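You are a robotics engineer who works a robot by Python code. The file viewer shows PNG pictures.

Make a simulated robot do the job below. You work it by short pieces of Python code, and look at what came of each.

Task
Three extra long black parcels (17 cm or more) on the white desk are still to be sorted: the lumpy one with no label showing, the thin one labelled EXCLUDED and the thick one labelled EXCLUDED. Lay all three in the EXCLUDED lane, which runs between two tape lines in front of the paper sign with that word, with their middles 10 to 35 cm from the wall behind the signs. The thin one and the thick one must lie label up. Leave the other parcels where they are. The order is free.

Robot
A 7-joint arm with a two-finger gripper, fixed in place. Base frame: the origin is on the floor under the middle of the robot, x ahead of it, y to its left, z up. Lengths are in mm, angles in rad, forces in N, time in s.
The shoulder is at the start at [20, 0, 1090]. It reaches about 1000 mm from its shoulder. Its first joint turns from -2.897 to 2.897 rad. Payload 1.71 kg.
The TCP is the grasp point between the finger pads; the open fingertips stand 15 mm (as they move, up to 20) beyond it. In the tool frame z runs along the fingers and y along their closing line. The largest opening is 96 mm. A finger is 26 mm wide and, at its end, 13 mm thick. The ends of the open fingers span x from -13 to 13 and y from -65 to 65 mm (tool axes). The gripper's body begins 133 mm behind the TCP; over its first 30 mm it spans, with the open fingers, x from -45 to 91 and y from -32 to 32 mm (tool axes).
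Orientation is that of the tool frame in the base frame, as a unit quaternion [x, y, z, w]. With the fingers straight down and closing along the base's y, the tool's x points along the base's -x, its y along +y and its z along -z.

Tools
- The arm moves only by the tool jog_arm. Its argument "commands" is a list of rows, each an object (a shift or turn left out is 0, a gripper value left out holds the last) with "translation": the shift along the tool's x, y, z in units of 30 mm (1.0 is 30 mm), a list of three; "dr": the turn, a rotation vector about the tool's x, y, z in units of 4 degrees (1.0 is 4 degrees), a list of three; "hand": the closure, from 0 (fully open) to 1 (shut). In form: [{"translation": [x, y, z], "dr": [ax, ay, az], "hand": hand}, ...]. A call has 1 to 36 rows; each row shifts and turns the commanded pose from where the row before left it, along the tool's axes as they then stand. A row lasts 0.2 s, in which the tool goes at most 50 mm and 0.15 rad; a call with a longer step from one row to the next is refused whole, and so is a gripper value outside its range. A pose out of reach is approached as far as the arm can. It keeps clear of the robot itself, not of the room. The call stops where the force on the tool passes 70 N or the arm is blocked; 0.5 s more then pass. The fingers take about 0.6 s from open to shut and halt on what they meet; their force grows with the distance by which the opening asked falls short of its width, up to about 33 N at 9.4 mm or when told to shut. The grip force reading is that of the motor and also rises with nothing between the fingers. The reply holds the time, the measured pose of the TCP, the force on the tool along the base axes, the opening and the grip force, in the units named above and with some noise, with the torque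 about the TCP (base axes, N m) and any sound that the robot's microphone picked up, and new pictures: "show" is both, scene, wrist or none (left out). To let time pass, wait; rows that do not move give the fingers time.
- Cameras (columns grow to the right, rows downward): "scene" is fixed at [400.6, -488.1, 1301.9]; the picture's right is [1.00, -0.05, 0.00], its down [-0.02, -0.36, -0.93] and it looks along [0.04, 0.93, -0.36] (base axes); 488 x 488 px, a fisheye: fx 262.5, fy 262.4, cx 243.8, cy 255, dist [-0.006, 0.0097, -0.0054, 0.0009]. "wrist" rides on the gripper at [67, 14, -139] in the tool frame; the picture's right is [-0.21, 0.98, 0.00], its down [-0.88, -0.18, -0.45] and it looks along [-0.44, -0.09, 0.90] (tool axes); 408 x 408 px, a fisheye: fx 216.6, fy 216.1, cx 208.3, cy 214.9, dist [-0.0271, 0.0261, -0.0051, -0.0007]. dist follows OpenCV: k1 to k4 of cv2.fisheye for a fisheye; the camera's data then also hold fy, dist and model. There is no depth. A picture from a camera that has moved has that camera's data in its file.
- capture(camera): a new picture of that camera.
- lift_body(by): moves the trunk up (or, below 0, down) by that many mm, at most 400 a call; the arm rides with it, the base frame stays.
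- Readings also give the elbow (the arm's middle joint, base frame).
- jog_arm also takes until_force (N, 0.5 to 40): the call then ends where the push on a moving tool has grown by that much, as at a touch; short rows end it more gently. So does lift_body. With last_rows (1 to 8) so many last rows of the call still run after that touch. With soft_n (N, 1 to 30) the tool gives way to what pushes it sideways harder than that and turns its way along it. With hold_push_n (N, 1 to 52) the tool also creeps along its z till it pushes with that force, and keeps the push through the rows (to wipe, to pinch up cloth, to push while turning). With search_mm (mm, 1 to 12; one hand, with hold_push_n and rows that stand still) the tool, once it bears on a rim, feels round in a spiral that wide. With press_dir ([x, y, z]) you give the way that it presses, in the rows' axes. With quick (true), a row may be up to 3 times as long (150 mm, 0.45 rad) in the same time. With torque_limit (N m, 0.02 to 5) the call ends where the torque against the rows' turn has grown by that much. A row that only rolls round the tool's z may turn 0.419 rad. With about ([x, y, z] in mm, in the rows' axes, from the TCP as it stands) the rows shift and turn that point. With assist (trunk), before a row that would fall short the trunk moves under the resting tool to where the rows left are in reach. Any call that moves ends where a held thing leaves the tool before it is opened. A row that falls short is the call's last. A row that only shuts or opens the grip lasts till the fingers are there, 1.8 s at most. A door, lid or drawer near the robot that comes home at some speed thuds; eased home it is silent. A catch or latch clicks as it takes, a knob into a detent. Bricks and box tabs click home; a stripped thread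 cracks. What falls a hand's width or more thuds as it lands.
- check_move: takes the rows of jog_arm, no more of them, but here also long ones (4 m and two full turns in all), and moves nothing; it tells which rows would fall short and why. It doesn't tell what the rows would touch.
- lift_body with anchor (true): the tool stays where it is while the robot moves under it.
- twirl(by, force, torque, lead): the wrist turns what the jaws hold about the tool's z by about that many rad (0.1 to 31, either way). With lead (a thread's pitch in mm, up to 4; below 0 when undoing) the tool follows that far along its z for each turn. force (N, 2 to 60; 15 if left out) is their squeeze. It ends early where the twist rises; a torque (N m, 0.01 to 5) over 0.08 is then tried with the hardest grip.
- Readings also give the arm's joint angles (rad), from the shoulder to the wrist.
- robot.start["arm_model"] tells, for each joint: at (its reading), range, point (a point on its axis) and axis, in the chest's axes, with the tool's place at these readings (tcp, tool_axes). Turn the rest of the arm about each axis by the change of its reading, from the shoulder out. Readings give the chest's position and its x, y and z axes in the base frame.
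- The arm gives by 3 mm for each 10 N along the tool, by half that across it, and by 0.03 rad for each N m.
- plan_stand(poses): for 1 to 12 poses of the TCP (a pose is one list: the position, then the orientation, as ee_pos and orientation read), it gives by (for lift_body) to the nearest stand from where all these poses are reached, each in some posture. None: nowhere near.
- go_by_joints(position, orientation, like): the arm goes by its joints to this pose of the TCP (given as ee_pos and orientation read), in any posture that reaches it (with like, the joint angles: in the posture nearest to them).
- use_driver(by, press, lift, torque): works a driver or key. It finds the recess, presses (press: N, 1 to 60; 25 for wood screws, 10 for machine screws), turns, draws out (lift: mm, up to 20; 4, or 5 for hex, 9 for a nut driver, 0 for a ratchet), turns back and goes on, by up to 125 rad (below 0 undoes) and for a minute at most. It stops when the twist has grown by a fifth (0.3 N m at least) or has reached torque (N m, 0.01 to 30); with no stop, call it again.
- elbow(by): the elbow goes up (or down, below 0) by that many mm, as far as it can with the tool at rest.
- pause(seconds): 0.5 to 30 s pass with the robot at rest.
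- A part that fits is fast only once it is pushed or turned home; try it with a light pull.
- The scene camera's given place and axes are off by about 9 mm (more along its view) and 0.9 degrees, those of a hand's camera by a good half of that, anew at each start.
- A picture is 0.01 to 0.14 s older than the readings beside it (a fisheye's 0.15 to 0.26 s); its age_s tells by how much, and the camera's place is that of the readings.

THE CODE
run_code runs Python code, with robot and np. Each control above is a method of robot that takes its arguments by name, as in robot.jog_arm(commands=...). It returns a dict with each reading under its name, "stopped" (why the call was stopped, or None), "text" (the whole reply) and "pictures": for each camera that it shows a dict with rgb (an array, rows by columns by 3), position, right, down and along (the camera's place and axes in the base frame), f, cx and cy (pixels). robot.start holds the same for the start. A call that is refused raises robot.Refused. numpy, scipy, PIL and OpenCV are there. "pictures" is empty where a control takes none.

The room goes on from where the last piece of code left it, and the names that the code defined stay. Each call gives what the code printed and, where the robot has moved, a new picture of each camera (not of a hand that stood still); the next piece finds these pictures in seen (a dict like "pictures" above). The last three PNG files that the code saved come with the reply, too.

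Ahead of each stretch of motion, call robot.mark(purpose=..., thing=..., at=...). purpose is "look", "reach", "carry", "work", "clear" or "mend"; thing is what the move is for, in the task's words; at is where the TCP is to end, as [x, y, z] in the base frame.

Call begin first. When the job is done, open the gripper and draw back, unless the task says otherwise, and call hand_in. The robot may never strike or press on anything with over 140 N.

Request:
begin()

```text
The code runs in /workdir/runs/start0.
time: 0.0
ee_pos: [342.3, -339.3, 1065.3]
orientation: [0.0, 1.0, -0.001, -0.001]
contact_force: [0.6, -0.1, -0.7]
wrist_torque: [0.02, 0.0, -0.01]
gripper_width: 96.0
finger_force: 0.0
joint angles: [0.754, 0.271, -0.108, 1.843, 0.045, 1.018, -0.881]
elbow: [122.0, -102.2, 1468.4]
trunk travel left (down, up): [-169.0, 217.0]
chest position: [18.0, 0.1, 1089.8]
chest axes: [[0.9999, -0.0002, -0.0166], [0.0002, 1.0, 0.0], [0.0166, 0.0, 0.9999]]
at 0 s; pictures: scene, wrist
```

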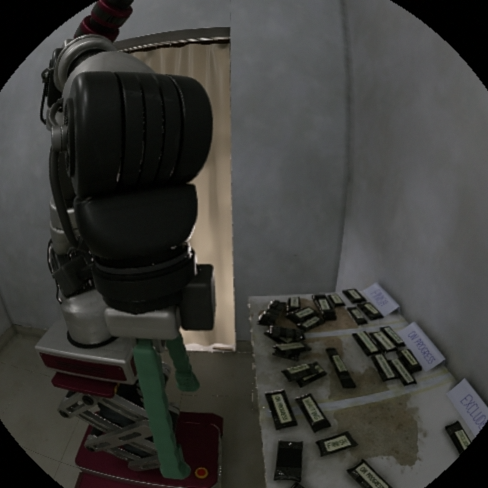

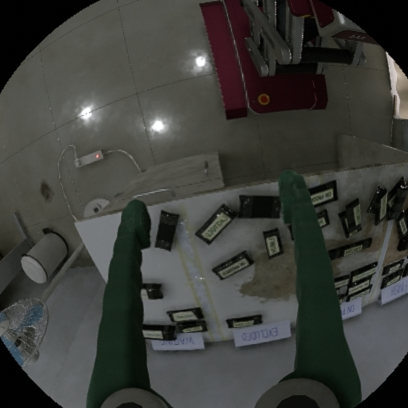

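```python
from PIL import Image
import cv2
st=robot.start
print({k:v for k,v in st.items() if k not in('pictures',)})
for n,p in st['pictures'].items():
    print(n,{k:v for k,v in p.items() if k!='rgb'})
def up(p,name,box=None,s=3,gain=1.6):
    a=p['rgb']
    if box: a=a[box[1]:box[3],box[0]:box[2]]
    a=np.clip(255*(a/255.)**0.8*gain*0.85,0,255).astype(np.uint8)
    Image.fromarray(cv2.resize(a,None,fx=s,fy=s,interpolation=cv2.INTER_CUBIC)).save(name)
up(st['pictures']['scene'],'s.png',(238,268,488,488),5)
up(st['pictures']['wrist'],'w.png',(60,150,408,370),4)
```

```text
{'stopped': None, 'text': 'time: 0.0\nee_pos: [342.3, -339.3, 1065.3]\norientation: [0.0, 1.0, -0.001, -0.001]\ncontact_force: [0.6, -0.1, -0.7]\nwrist_torque: [0.02, 0.0, -0.01]\ngripper_width: 96.0\nfinger_force: 0.0\njoint angles: [0.754, 0.271, -0.108, 1.843, 0.045, 1.018, -0.881]\nelbow: [122.0, -102.2, 1468.4]\ntrunk travel left (down, up): [-169.0, 217.0]\nchest position: [18.0, 0.1, 1089.8]\nchest axes: [[0.9999, -0.0002, -0.0166], [0.0002, 1.0, 0.0], [0.0166, 0.0, 0.9999]]', 'time': 0.0, 'ee_pos': [342.3, -339.3, 1065.3], 'orientation': [0.0, 1.0, -0.001, -0.001], 'contact_force': [0.6, -0.1, -0.7], 'wrist_torque': [0.02, 0.0, -0.01], 'gripper_width': 96.0, 'finger_force': 0.0, 'joint angles': [0.754, 0.271, -0.108, 1.843, 0.045, 1.018, -0.881], 'elbow': [122.0, -102.2, 1468.4], 'trunk travel left (down, up)': [-169.0, 217.0], 'chest position': [18.0, 0.1, 1089.8], 'chest axes': [[0.9999, -0.0002, -0.0166], [0.0002, 1.0, 0.0], [0.0166, 0.0, 0.9999]], 'arm_model': {'at': [0.75451, 0.26983, -0.10856, 1.84377, 0.04608, 1.01823, -0.88157], 'range': [[-2.86234, 2.86234], [-1.46608, 2.05949], [-2.56563, 2.56563], [0.03491, 2.56563], [-2.86234, 2.86234], [-2.00713, 2.00713], [-3.00197, 3.00197]],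 'point': [[4.7, 0.0, -168.9], [1.9, 0.0, 0.5], [23.5, -22.1, 117.2], [97.9, -101.8, 379.9], [171.2, -187.4, 358.5], [299.0, -338.5, 242.4], [301.2, -338.7, 172.4]], 'axis': [[0.0166, 0.0, -0.9999], [0.6849, 0.7286, 0.0113], [0.1783, -0.1826, 0.9669], [0.7574, 0.6528, -0.0163], [0.5569, -0.6588, -0.5059], [0.7722, 0.6349, 0.0233], [0.032, -0.0022, -0.9995]], 'slides': [False, False, False, False, False, False, False], 'tcp': [307.2, -339.1, -14.5], 'tool_axes': [[-0.9995, 0.0013, -0.032], [0.0013, 1.0, -0.0022], [0.032, -0.0022, -0.9995]]}}
scene {'position': array([ 400.6, -488.1, 1301.9]), 'right': array([ 0.9989, -0.0458,  0.    ]), 'down': array([-0.0165, -0.359 , -0.9332]), 'along': array([ 0.0428,  0.9322, -0.3594]), 'f': 262.5, 'cx': 243.8, 'cy': 255.0, 'fy': 262.4, 'dist': array([-0.006 ,  0.0097, -0.0054,  0.0009]), 'model': 'fisheye', 'age_s': 0.248}
wrist {'position': array([ 275.5, -324.1, 1203.8]), 'right': array([ 0.208 ,  0.9781, -0.0038]), 'down': array([ 0.8768, -0.1847,  0.444 ]), 'along': array([ 0.4336, -0.0956, -0.896 ]), 'f': 216.6, 'cx': 208.3, 'cy': 214.9, 'fy': 216.1, 'dist': array([-0.0271,  0.0261, -0.0051, -0.0007]), 'model': 'fisheye', 'age_s': 0.239}
at 0 s; pictures: s.png, w.png
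```

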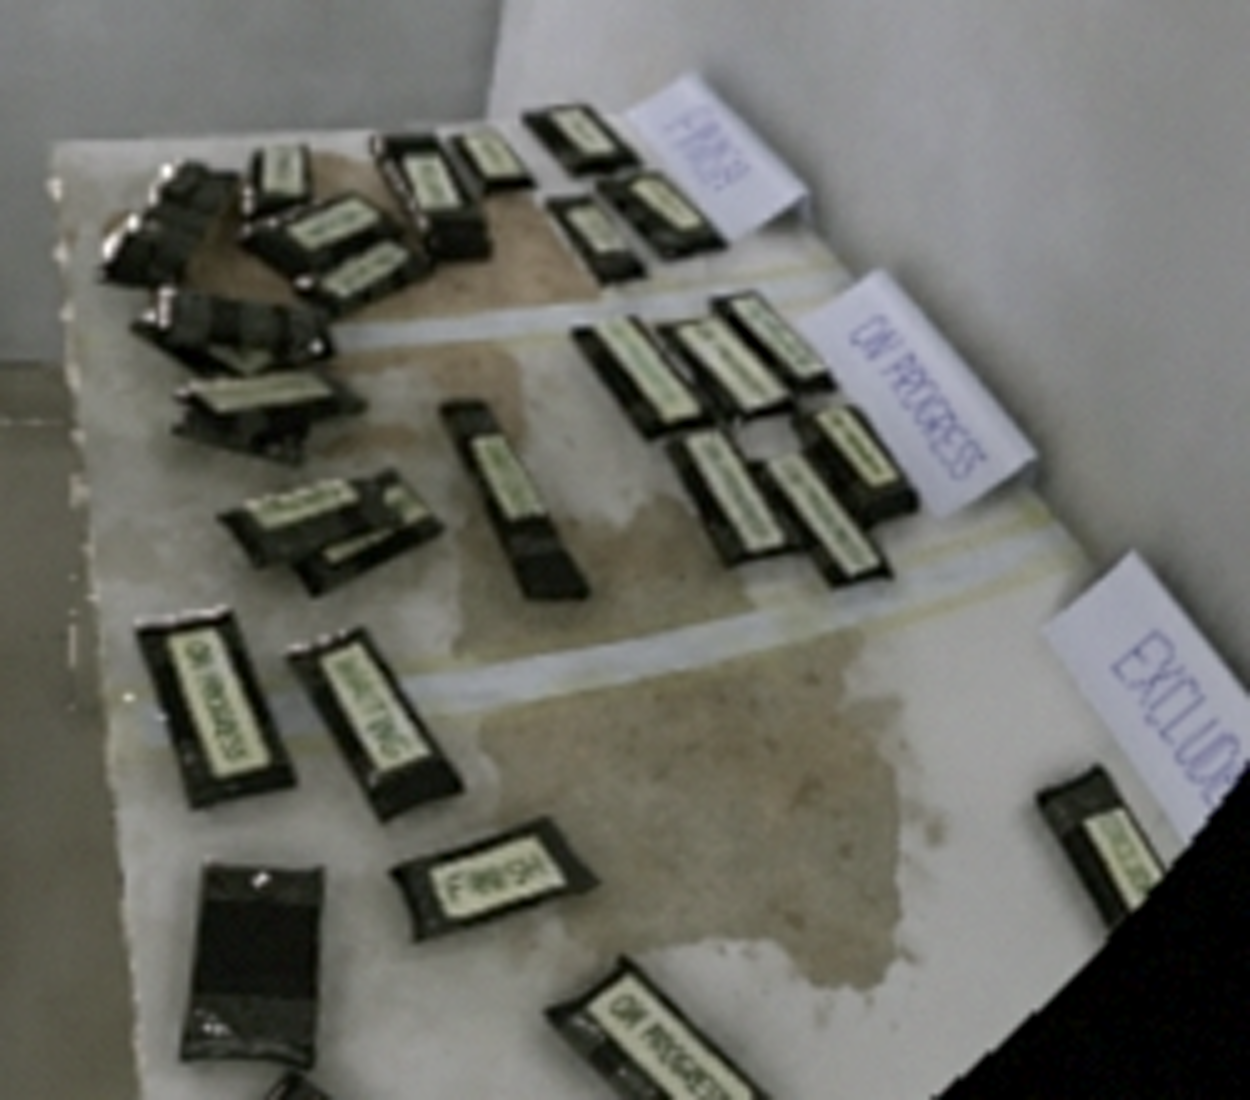

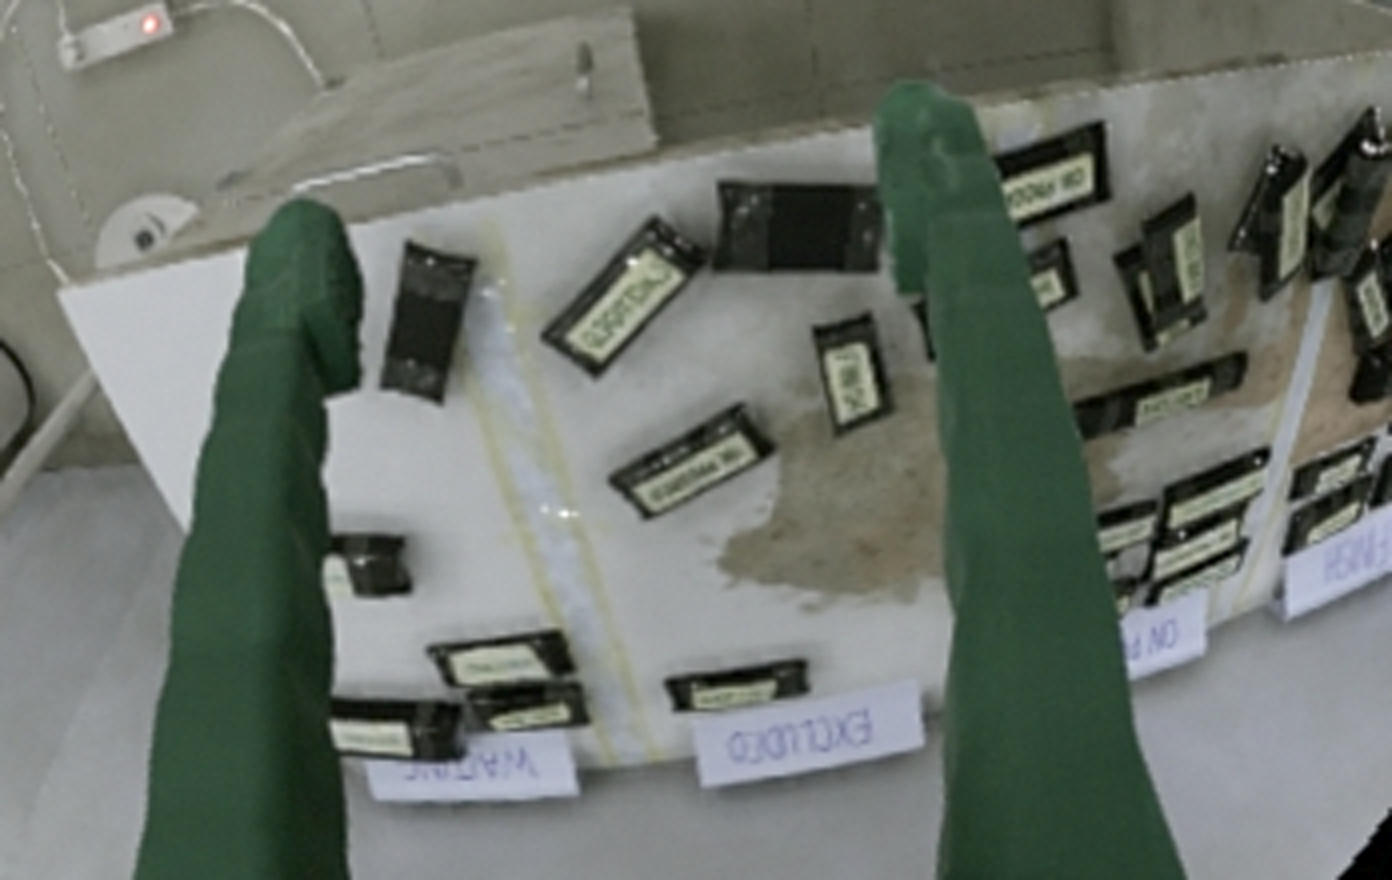

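```python
from scipy.spatial.transform import Rotation as Rot
def KD(p): return np.array([[p['f'],0,p['cx']],[0,p['fy'],p['cy']],[0,0,1.]]),np.array(p['dist'],float)
def CR(p): return np.stack([p['right'],p['down'],p['along']],1)
def ray(p,uv):
    K,D=KD(p)
    x=(uv[0]-K[0,2])/K[0,0];y=(uv[1]-K[1,2])/K[1,1]
    td=np.hypot(x,y);t=td
    for i in range(30):
        t-= (t*(1+D[0]*t**2+D[1]*t**4+D[2]*t**6+D[3]*t**8)-td)/(1+3*D[0]*t**2+5*D[1]*t**4+7*D[2]*t**6+9*D[3]*t**8)
    d=np.array([x/td*np.sin(t),y/td*np.sin(t),np.cos(t)])
    d=CR(p)@d
    return d/np.linalg.norm(d)
def proj(p,P):
    K,D=KD(p)
    c=(np.asarray(P,float)-p['position'])@CR(p)
    r=np.hypot(c[...,0],c[...,1])+1e-9;t=np.arctan2(r,c[...,2])
    td=t*(1+D[0]*t**2+D[1]*t**4+D[2]*t**6+D[3]*t**8)
    return np.stack([K[0,0]*td*c[...,0]/r+K[0,2],K[1,1]*td*c[...,1]/r+K[1,2]],-1)
def onz(p,uv,z):
    d=ray(p,uv);o=np.array(p['position']);return o+d*(z-o[2])/d[2]
def tri(obs):
    A=np.zeros((3,3));b=np.zeros(3)
    for p,uv in obs:
        d=ray(p,uv);M=np.eye(3)-np.outer(d,d);A+=M;b+=M@p['position']
    X=np.linalg.solve(A,b)
    return X,[np.linalg.norm(np.cross(X-p['position'],ray(p,uv))) for p,uv in obs]
def stack(cam,n=6):
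    ps=[robot.capture(camera=cam)['pictures'][cam] for i in range(n)]
    p=dict(ps[-1]);p['rgb']=np.mean([q['rgb'] for q in ps],0)
    for k in('position','right','down','along'): p[k]=np.mean([q[k] for q in ps],0)
    return p
S0=stack('scene');W0=stack('wrist')
s=lambda x,y:(238+(x+.5)/5-.5,268+(y+.5)/5-.5)
w=lambda x,y:(60+(x+.5)/4-.5,150+(y+.5)/4-.5)
for a,b in [((498,878),(852,380)),((207,865),(885,187)),((182,1058),(720,183)),((315,1065),(712,270)),((625,958),(775,445)),((545,1012),(742,404)),((137,628),(1105,122)),((232,610),(1110,198)),((1037,795),(806,660)),((1100,765),(808,690)),((442,405),(1245,353)),((365,628),(1076,296)),((1045,628),(918,682)),((1135,550),(924,745))]:
    X,e=tri([(S0,s(*a)),(W0,w(*b))]);print(X.round(0),np.round(e,1))
```

```text
[ 623. -223.  740.] [1.1 1.1]
[ 493. -189.  732.] [2.5 2.5]
[ 469. -290.  736.] [2.7 2.7]
[ 521. -304.  743.] [2.7 2.7]
[ 670. -280.  736.] [1.6 1.6]
[ 623. -299.  743.] [1.6 1.6]
[480. -24. 718.] [0.3 0.3]
[531. -24. 728.] [0.4 0.4]
[ 923. -273.  742.] [0.1 0.1]
[ 974. -273.  741.] [0. 0.]
[701. 135. 726.] [0.5 0.5]
[600. -51. 733.] [0.4 0.4]
[1014. -164.  732.] [2.3 2.3]
[1069. -164.  778.] [0.6 0.6]
at 0 s; pictures: none, as the robot has not moved
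```

```python
def top(p,name,z=735,xr=(400,1150),yr=(-850,650),s=1.0,gain=1.6,grid=100):
    # picture: x up, y to the left
    xs=xr[1]-np.arange(int((xr[1]-xr[0])*s))/s; ys=yr[1]-np.arange(int((yr[1]-yr[0])*s))/s
    X,Y=np.meshgrid(xs,ys,indexing='ij')
    uv=proj(p,np.stack([X,Y,np.full_like(X,z)],-1)).astype(np.float32)
    a=cv2.remap(p['rgb'].astype(np.float32),uv[...,0],uv[...,1],cv2.INTER_CUBIC)
    a=np.clip(255*(np.clip(a,0,255)/255.)**0.8*gain*0.85,0,255).astype(np.uint8)
    b=a.copy()
    for x in range(int(np.ceil(xr[0]/grid)*grid),int(xr[1]),grid):
        r=int((xr[1]-x)*s);cv2.line(b,(0,r),(a.shape[1],r),(255,0,0),1)
    for y in range(int(np.ceil(yr[0]/grid)*grid),int(yr[1]),grid):
        c=int((yr[1]-y)*s);cv2.line(b,(c,0),(c,a.shape[0]),(255,0,0),1)
    a=cv2.addWeighted(a,.75,b,.25,0)
    for x in range(int(np.ceil(xr[0]/grid)*grid),int(xr[1]),grid):
        r=int((xr[1]-x)*s);cv2.putText(a,str(x),(2,r-2),0,.45,(255,255,0),1)
    for y in range(int(np.ceil(yr[0]/grid)*grid),int(yr[1]),grid):
        c=int((yr[1]-y)*s);cv2.putText(a,str(y),(c+2,12),0,.45,(255,255,0),1)
    Image.fromarray(a).save(name)
top(S0,'ts.png',yr=(-450,650),s=1.3);top(W0,'tw.png')
up(S0,'s.png',(245,280,385,400),9,gain=2.2)
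```

```text
at 0 s; pictures: ts.png, tw.png, s.png
```

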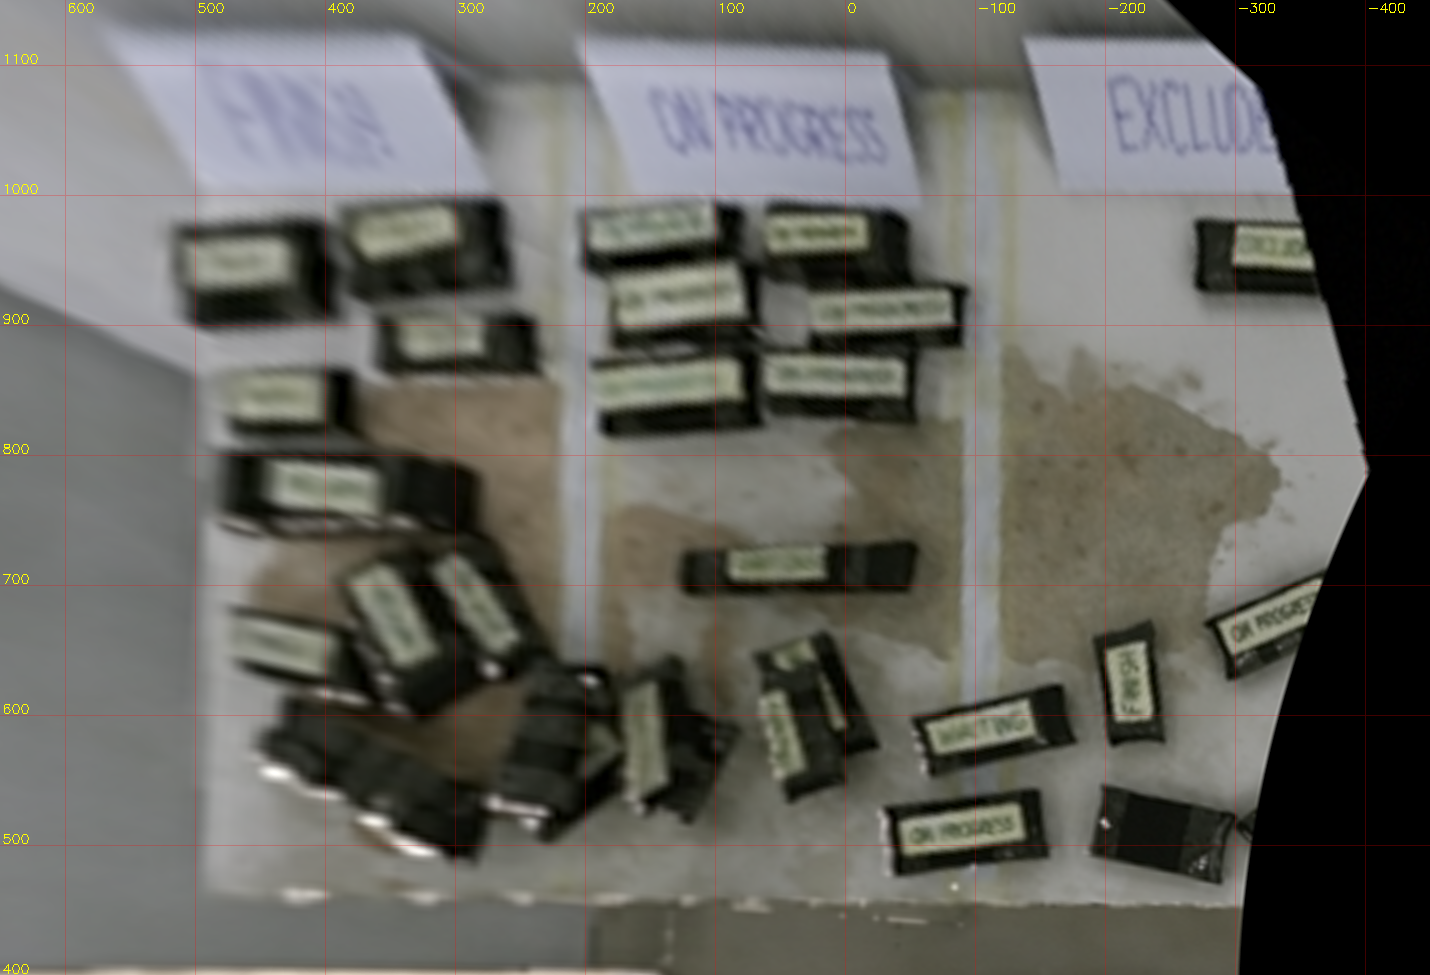

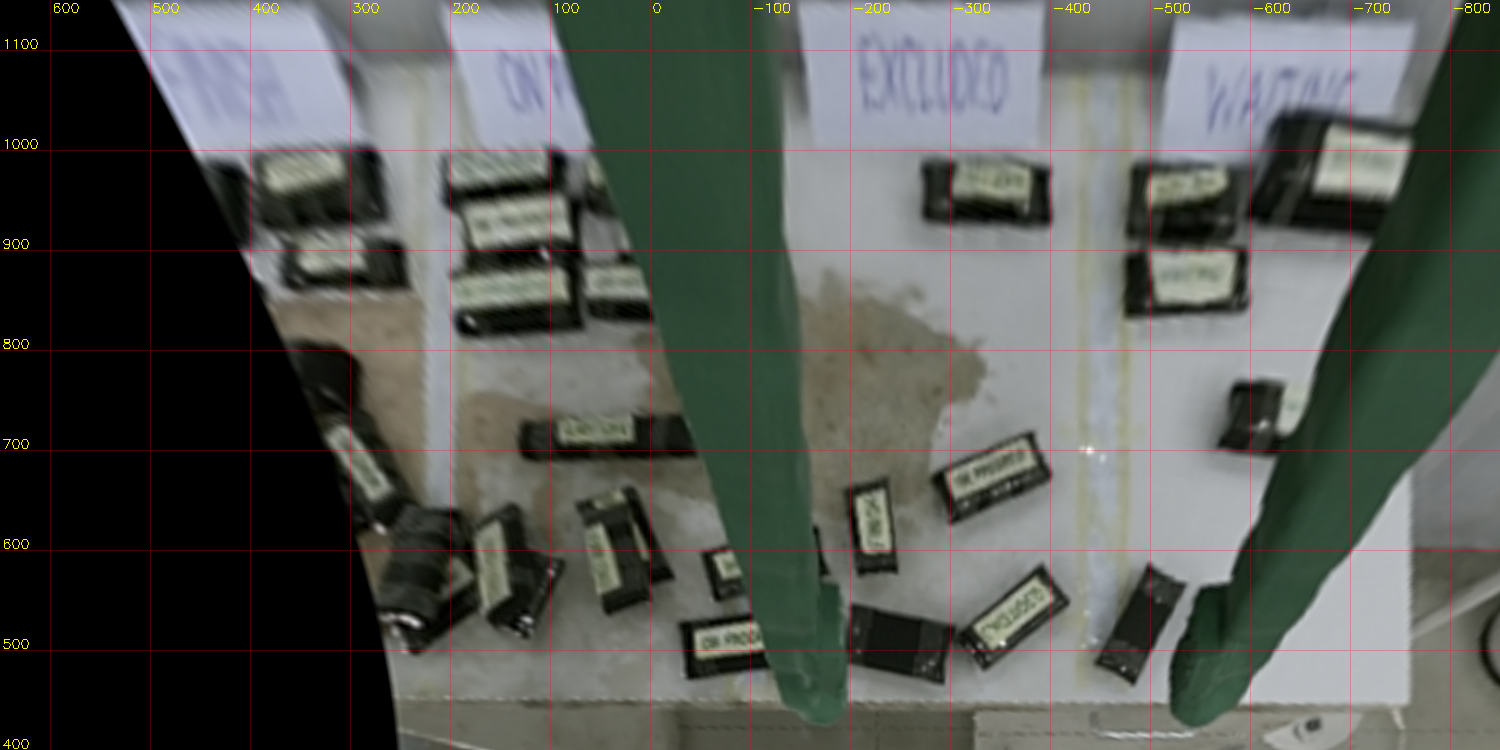

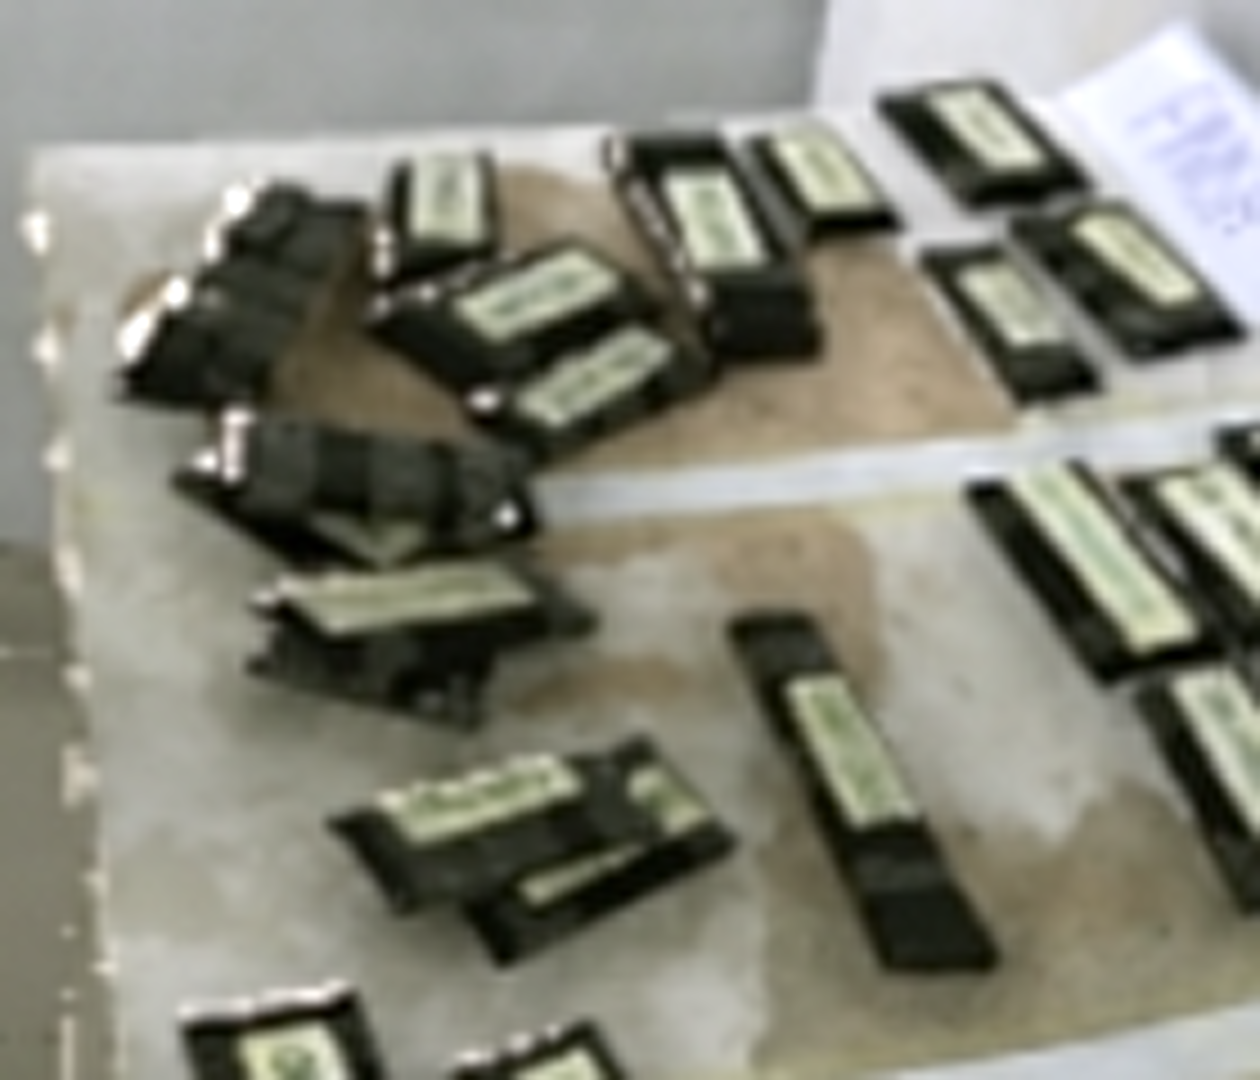

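```python
am=st['arm_model']
q0=np.array(am['at']);PT=np.array(am['point']);AX=np.array(am['axis']);AX/=np.linalg.norm(AX,axis=1)[:,None]
RG=np.array(am['range'])
def fk(q,chest=None,cax=None,full=False):
    chest=np.array(st['chest position']) if chest is None else np.array(chest)
    C=np.array(st['chest axes'] if cax is None else cax).T
    R=np.eye(3);t=np.zeros(3);pts=[]
    for i in range(7):
        pts.append(C@(R@PT[i]+t)+chest)
        Ri=Rot.from_rotvec(AX[i]*(q[i]-q0[i])).as_matrix()
        t=t+R@(PT[i]-Ri@PT[i]);R=R@Ri
    p=C@(R@np.array(am['tcp'])+t)+chest;Rt=C@R@np.array(am['tool_axes']).T
    return (p,Rt,np.array(pts)) if full else (p,Rt)
print(fk(q0,full=True))
for e in [0.035,0.1,0.2,0.3,0.4,0.5,0.6,0.8,1.0]:
    q=q0.copy();q[3]=e;p,R,pts=fk(q,full=True);print(e,np.linalg.norm(pts[5]-pts[1]),np.linalg.norm(p-pts[5]))
def ori(yaw,pitch=0,roll=0):
    # yaw: heading (deg) of the tool's -x; pitch: fingers lean toward heading; roll: fingers lean toward tool +y
    R0=np.diag([-1.,1,-1])
    return Rot.from_euler('z',yaw,degrees=True).as_matrix()@Rot.from_euler('x',roll,degrees=True).as_matrix()@Rot.from_euler('y',-pitch,degrees=True).as_matrix()@R0
def quat(R): return Rot.from_matrix(R).as_quat().tolist()
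for P,o in [((713,38,740),(90,0,0)),((713,38,740),(-90,0,0)),((770,380,745),(90,0,0)),((770,380,745),(90,30,0)),((770,380,745),(90,45,0)),((770,380,745),(90,45,-10)),((770,380,745),(90,30,-15)),((550,365,745),(60,0,0)),((800,-250,745),(0,0,0)),((800,-250,745),(0,20,0))]:
    r=robot.plan_stand(poses=[list(P)+quat(ori(*o))]);print(P,o,ori(*o)[:,2].round(2),r['text'])
```

```text
(array([ 324.86076, -339.06144, 1070.20193]), array([[-0.99993099,  0.00146335,  0.01540466],
       [ 0.0014999 ,  0.99999974, -0.0022064 ],
       [-0.0154051 , -0.00222136, -0.99993125]]), array([[ 1.98957900e+01,  9.90600000e-02,  9.20838870e+02],
       [ 1.99081100e+01,  9.96200000e-02,  1.09026841e+03],
       [ 4.34387500e+01, -2.20047000e+01,  1.20659818e+03],
       [ 1.22176190e+02, -1.01719580e+02,  1.46803687e+03],
       [ 1.95096500e+02, -1.87334240e+02,  1.44542223e+03],
       [ 3.20926240e+02, -3.38459800e+02,  1.32721236e+03],
       [ 3.21963980e+02, -3.38660240e+02,  1.25718284e+03]]))
0.035 741.2786800938945 257.0362976516033
0.1 742.9761593074675 257.03617141130735
0.2 744.0666484640767 257.0360625027562
0.3 743.3113880631431 257.03606060222074
0.4 740.7123165048805 257.03616578740895
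0.5 736.2760880496014 257.0363737550988
0.6 730.0140601281923 257.0366759938113
0.8 712.0814156841767 257.037510401739
1.0 687.0983006666119 257.03853345066403
(713, 38, 740) (90, 0, 0) [ 0.  0. -1.] by: -100.0
(713, 38, 740) (-90, 0, 0) [ 0.  0. -1.] by: -100.0
(770, 380, 745) (90, 0, 0) [ 0.  0. -1.] by: None
(770, 380, 745) (90, 30, 0) [ 0.    0.5  -0.87] by: None
(770, 380, 745) (90, 45, 0) [ 0.    0.71 -0.71] by: None
(770, 380, 745) (90, 45, -10) [ 0.12  0.71 -0.7 ] by: None
(770, 380, 745) (90, 30, -15) [ 0.22  0.5  -0.84] by: None
(550, 365, 745) (60, 0, 0) [ 0.  0. -1.] by: 0.0
(800, -250, 745) (0, 0, 0) [ 0.  0. -1.] by: None
(800, -250, 745) (0, 20, 0) [ 0.34  0.   -0.94] by: None
at 0 s; pictures: scene, wrist
```

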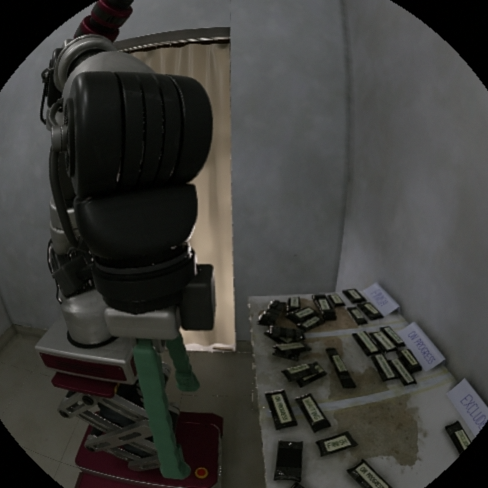

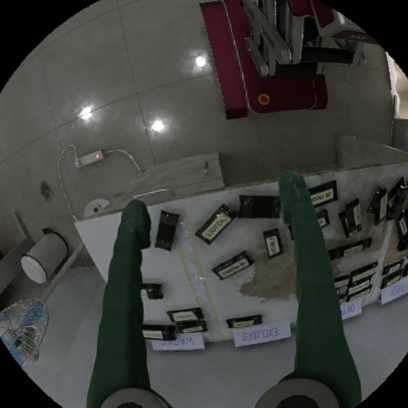

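```python
print(proj(S0,[[342,-339-56,1050],[342,-339+56,1050],[325,-339-56,1055],[325,-339+56,1055]]))
print(proj(W0,[[342,-339-56,1050],[342,-339+56,1050]]))
for P,os_ in [((770,370,750),[(90,30,-20),(90,30,-25),(90,40,-15),(90,40,-20),(90,45,-15),(80,35,-10),(80,35,-15),(75,40,-5),(70,40,0),(60,35,0)]),((770,330,750),[(90,30,-15),(90,40,-10),(90,40,-15),(80,40,-5),(80,40,0),(75,40,0)]),((810,-180,750),[(0,20,0),(0,25,0),(0,30,0)]),((810,-260,750),[(0,25,0),(0,30,0),(0,35,0)]),((810,-340,750),[(0,30,0),(0,35,0),(0,40,0)]),((713,38,745),[(90,25,0)])]:
  for o in os_:
    R=ori(*o);wp=np.array(P)-257*R[:,2]
    r=robot.plan_stand(poses=[list(P)+quat(R)]);print(P,o,R[:,1].round(2),round(np.hypot(wp[0]-20,wp[1])),round(wp[2]),r['text'])
```

```text
[[175.36296694 475.72189916]
 [186.88311377 391.02852023]
 [156.44109349 471.97817847]
 [172.41114351 387.80849517]]
[[142.01778944 218.65030938]
 [278.0045977  192.5264063 ]]
(770, 370, 750) (90, 30, -20) [-0.94  0.   -0.34] 716 959 by: None
(770, 370, 750) (90, 30, -25) [-0.91  0.   -0.42] 699 952 by: -100.0
(770, 370, 750) (90, 40, -15) [-0.97  0.   -0.26] 728 940 by: None
(770, 370, 750) (90, 40, -20) [-0.94  0.   -0.34] 713 935 by: None
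(770, 370, 750) (90, 45, -15) [-0.97  0.   -0.26] 728 926 by: None
(770, 370, 750) (80, 35, -10) [-0.97  0.17 -0.17] 726 957 by: None
(770, 370, 750) (80, 35, -15) [-0.95  0.17 -0.26] 710 953 by: None
(770, 370, 750) (75, 40, -5) [-0.96  0.26 -0.09] 723 946 by: None
(770, 370, 750) (70, 40, 0) [-0.94  0.34  0.  ] 726 947 by: None
(770, 370, 750) (60, 35, 0) [-0.87  0.5   0.  ] 718 961 by: None
(770, 330, 750) (90, 30, -15) [-0.97  0.   -0.26] 721 965 by: None
(770, 330, 750) (90, 40, -10) [-0.98  0.   -0.17] 735 944 by: None
(770, 330, 750) (90, 40, -15) [-0.97  0.   -0.26] 718 940 by: None
(770, 330, 750) (80, 40, -5) [-0.98  0.17 -0.09] 725 946 by: None
(770, 330, 750) (80, 40, 0) [-0.98  0.17  0.  ] 740 947 by: None
(770, 330, 750) (75, 40, 0) [-0.97  0.26  0.  ] 727 947 by: None
(810, -180, 750) (0, 20, 0) [0. 1. 0.] 725 992 by: None
(810, -180, 750) (0, 25, 0) [0. 1. 0.] 705 983 by: -100.0
(810, -180, 750) (0, 30, 0) [0. 1. 0.] 686 973 by: -100.0
(810, -260, 750) (0, 25, 0) [0. 1. 0.] 729 983 by: None
(810, -260, 750) (0, 30, 0) [0. 1. 0.] 711 973 by: None
(810, -260, 750) (0, 35, 0) [0. 1. 0.] 693 961 by: -100.0
(810, -340, 750) (0, 30, 0) [0. 1. 0.] 744 973 by: None
(810, -340, 750) (0, 35, 0) [0. 1. 0.] 727 961 by: None
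(810, -340, 750) (0, 40, 0) [0. 1. 0.] 711 947 by: None
(713, 38, 745) (90, 25, 0) [-1.  0.  0.] 697 978 by: -100.0
at 0 s; pictures: scene, wrist
```

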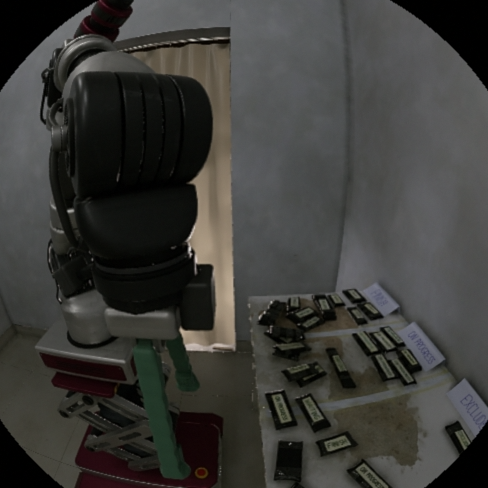

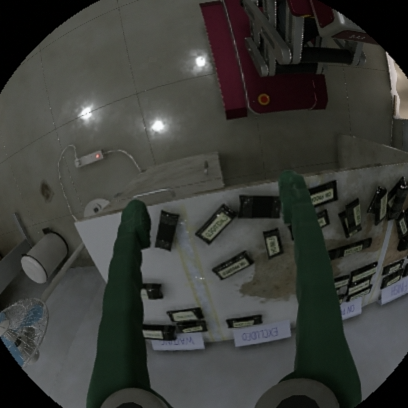

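```python
from scipy.spatial.transform import Slerp
last=dict(st)
def cur(): return np.array(last['ee_pos'],float),Rot.from_quat(last['orientation']).as_matrix()
def note(r):
    global last
    last=r
    print({k:r.get(k) for k in('stopped','time','ee_pos','contact_force','wrist_torque','gripper_width','finger_force','joint angles','elbow')})
    ex=[l for l in r['text'].split('\n') if l.split(':')[0] not in('time','ee_pos','orientation','contact_force','wrist_torque','gripper_width','finger_force','joint angles','elbow','trunk travel left (down, up)','chest position','chest axes')]
    if ex: print(ex)
    return r
def row(p0,R0,p1,R1,hand=None):
    d={'translation':(R0.T@(np.array(p1)-p0)/30).tolist(),'dr':(np.degrees(Rot.from_matrix(R0.T@R1).as_rotvec())/4).tolist()}
    if hand is not None:d['hand']=float(np.clip(hand,0,1))
    return d
def hw(wd): return 1-wd/96
def chk(P,R):
    p0,R0=cur();return robot.check_move(commands=[row(p0,R0,P,R)])['text']
def path(wps,step=40,astep=0.12,blend=True,h0=None,ease=True):
    # wps: (pos,R,width or None); rounded corners, eased ends
    p0,R0=cur();Ps=[p0]+[np.array(w_[0],float) for w_ in wps];Rs=[R0]+[w_[1] for w_ in wps]
    usew=any(len(w_)>2 and w_[2] is not None for w_ in wps)
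    Ws=[last['gripper_width'] if h0 is None else h0]
    for w_ in wps: Ws.append(w_[2] if len(w_)>2 and w_[2] is not None else Ws[-1])
    T=[0]
    for i in range(len(wps)):
        T.append(T[-1]+max(np.linalg.norm(Ps[i+1]-Ps[i])/step,Rot.from_matrix(Rs[i].T@Rs[i+1]).magnitude()/astep,1e-3))
    L=T[-1]
    if ease:
        n=max(2,int(np.ceil(L+1.0)));v=np.ones(n);v[0]=v[-1]=.5
    else:
        n=max(1,int(np.ceil(L)));v=np.ones(n)
    ts=np.minimum(np.cumsum(v)/v.sum()*L,L)
    sl=Slerp(T,Rot.from_matrix(np.array(Rs)));Ps=np.array(Ps)
    f=lambda t:np.array([np.interp(t,T,Ps[:,k]) for k in range(3)])
    rows=[];p,R=p0,R0
    for t in ts:
        b=min(0.6,t,L-t) if blend else 0
        p1=np.mean([f(t+u) for u in np.linspace(-b,b,7)],0);R1=sl(t).as_matrix()
        rows.append(row(p,R,p1,R1,hw(np.interp(t,T,Ws)) if usew else None));p,R=p1,R1
    return rows
robot.mark(purpose='reach',thing='thin parcel labelled EXCLUDED',at=[342,-339,955])
note(robot.lift_body(by=-110));print(last['chest position'],last['chest axes'])
for P,os_ in [((770,370,750),[(90,30,-20),(90,30,-15),(90,40,-15),(90,40,-10),(80,35,-10),(70,40,0)]),((770,330,750),[(90,40,-10),(80,40,0)]),((810,-340,750),[(0,25,0),(0,30,0),(0,35,0)]),((713,38,745),[(90,25,0),(90,30,0)])]:
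  for o in os_:
    R=ori(*o);wp=np.array(P)-257*R[:,2]
    print(P,o,round(np.hypot(wp[0]-20,wp[1])),chk(P,R))
```

```text
{'stopped': None, 'time': 1.9, 'ee_pos': [342.0, -339.2, 954.6], 'contact_force': [0.8, -0.5, 0.2], 'wrist_torque': [-0.01, 0.05, -0.02], 'gripper_width': 96.0, 'finger_force': 0.0, 'joint angles': [0.756, 0.271, -0.103, 1.84, 0.044, 1.021, -0.876], 'elbow': [122.0, -100.2, 1357.0]}
[16.8, 0.9, 978.4] [[0.9999, -0.0002, -0.0167], [0.0002, 1.0, 0.0001], [0.0167, -0.0001, 0.9999]]
(770, 370, 750) (90, 30, -20) 716 every row is in reach
(770, 370, 750) (90, 30, -15) 733 every row is in reach
(770, 370, 750) (90, 40, -15) 728 every row is in reach
(770, 370, 750) (90, 40, -10) 745 would fall short: row 1 (row 1: the arm is stretched; short by 3.0 mm and 0.0 rad; another posture of the arm reaches the last pose; with assist the robot looks for a place from which the rows are in reach)
(770, 370, 750) (80, 35, -10) 726 every row is in reach
(770, 370, 750) (70, 40, 0) 726 every row is in reach
(770, 330, 750) (90, 40, -10) 735 every row is in reach
(770, 330, 750) (80, 40, 0) 740 every row is in reach
(810, -340, 750) (0, 25, 0) 762 would fall short: row 1 (row 1: the arm is stretched; short by 24.0 mm and 0.017 rad; no clear posture reaches the last pose from here; it does with the tool turned by [0.0, -0.524, 0.0] rad about the base axes; with assist the robot looks for a place from which the rows are in reach)
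(810, -340, 750) (0, 30, 0) 744 every row is in reach
(810, -340, 750) (0, 35, 0) 727 every row is in reach
(713, 38, 745) (90, 25, 0) 697 every row is in reach
(713, 38, 745) (90, 30, 0) 699 every row is in reach
at 2 s; pictures: scene, wrist
```

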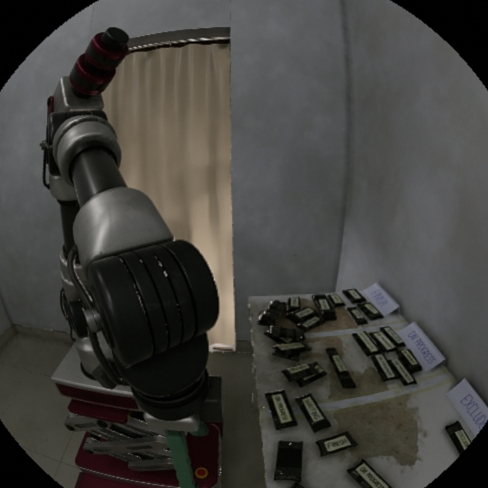

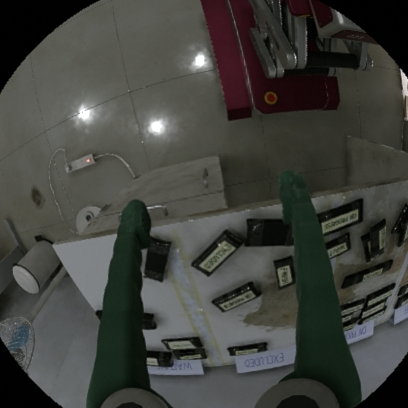

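```python
W1=stack('wrist')
robot.mark(purpose='reach',thing='thin parcel labelled EXCLUDED',at=[712,5,835])
rows=path([((712,5,835),ori(90,20),70)])
print(len(rows),robot.check_move(commands=rows)['text'])
note(robot.jog_arm(commands=rows))
W2=stack('wrist');S2=stack('scene')
up(W2,'w.png',None,3)
top(W2,'tw.png',xr=(430,1000),yr=(-150,550),s=2,grid=50)
top(W1,'tw1.png',yr=(-850,100),s=1.3)
```

```text
15 every row is in reach
{'stopped': None, 'time': 6.1, 'ee_pos': [710.7, 3.1, 834.5], 'contact_force': [-0.3, -0.1, -0.7], 'wrist_torque': [0.0, -0.02, 0.03], 'gripper_width': 69.9, 'finger_force': 0.0, 'joint angles': [0.312, 0.993, 0.435, 0.998, -0.014, 1.204, -1.635], 'elbow': [365.8, -92.6, 1170.3]}
["joints allow a turn about the tool's z of: [5.061, -1.571]"]
at 6 s; pictures: scene, wrist, w.png, tw.png, tw1.png
```

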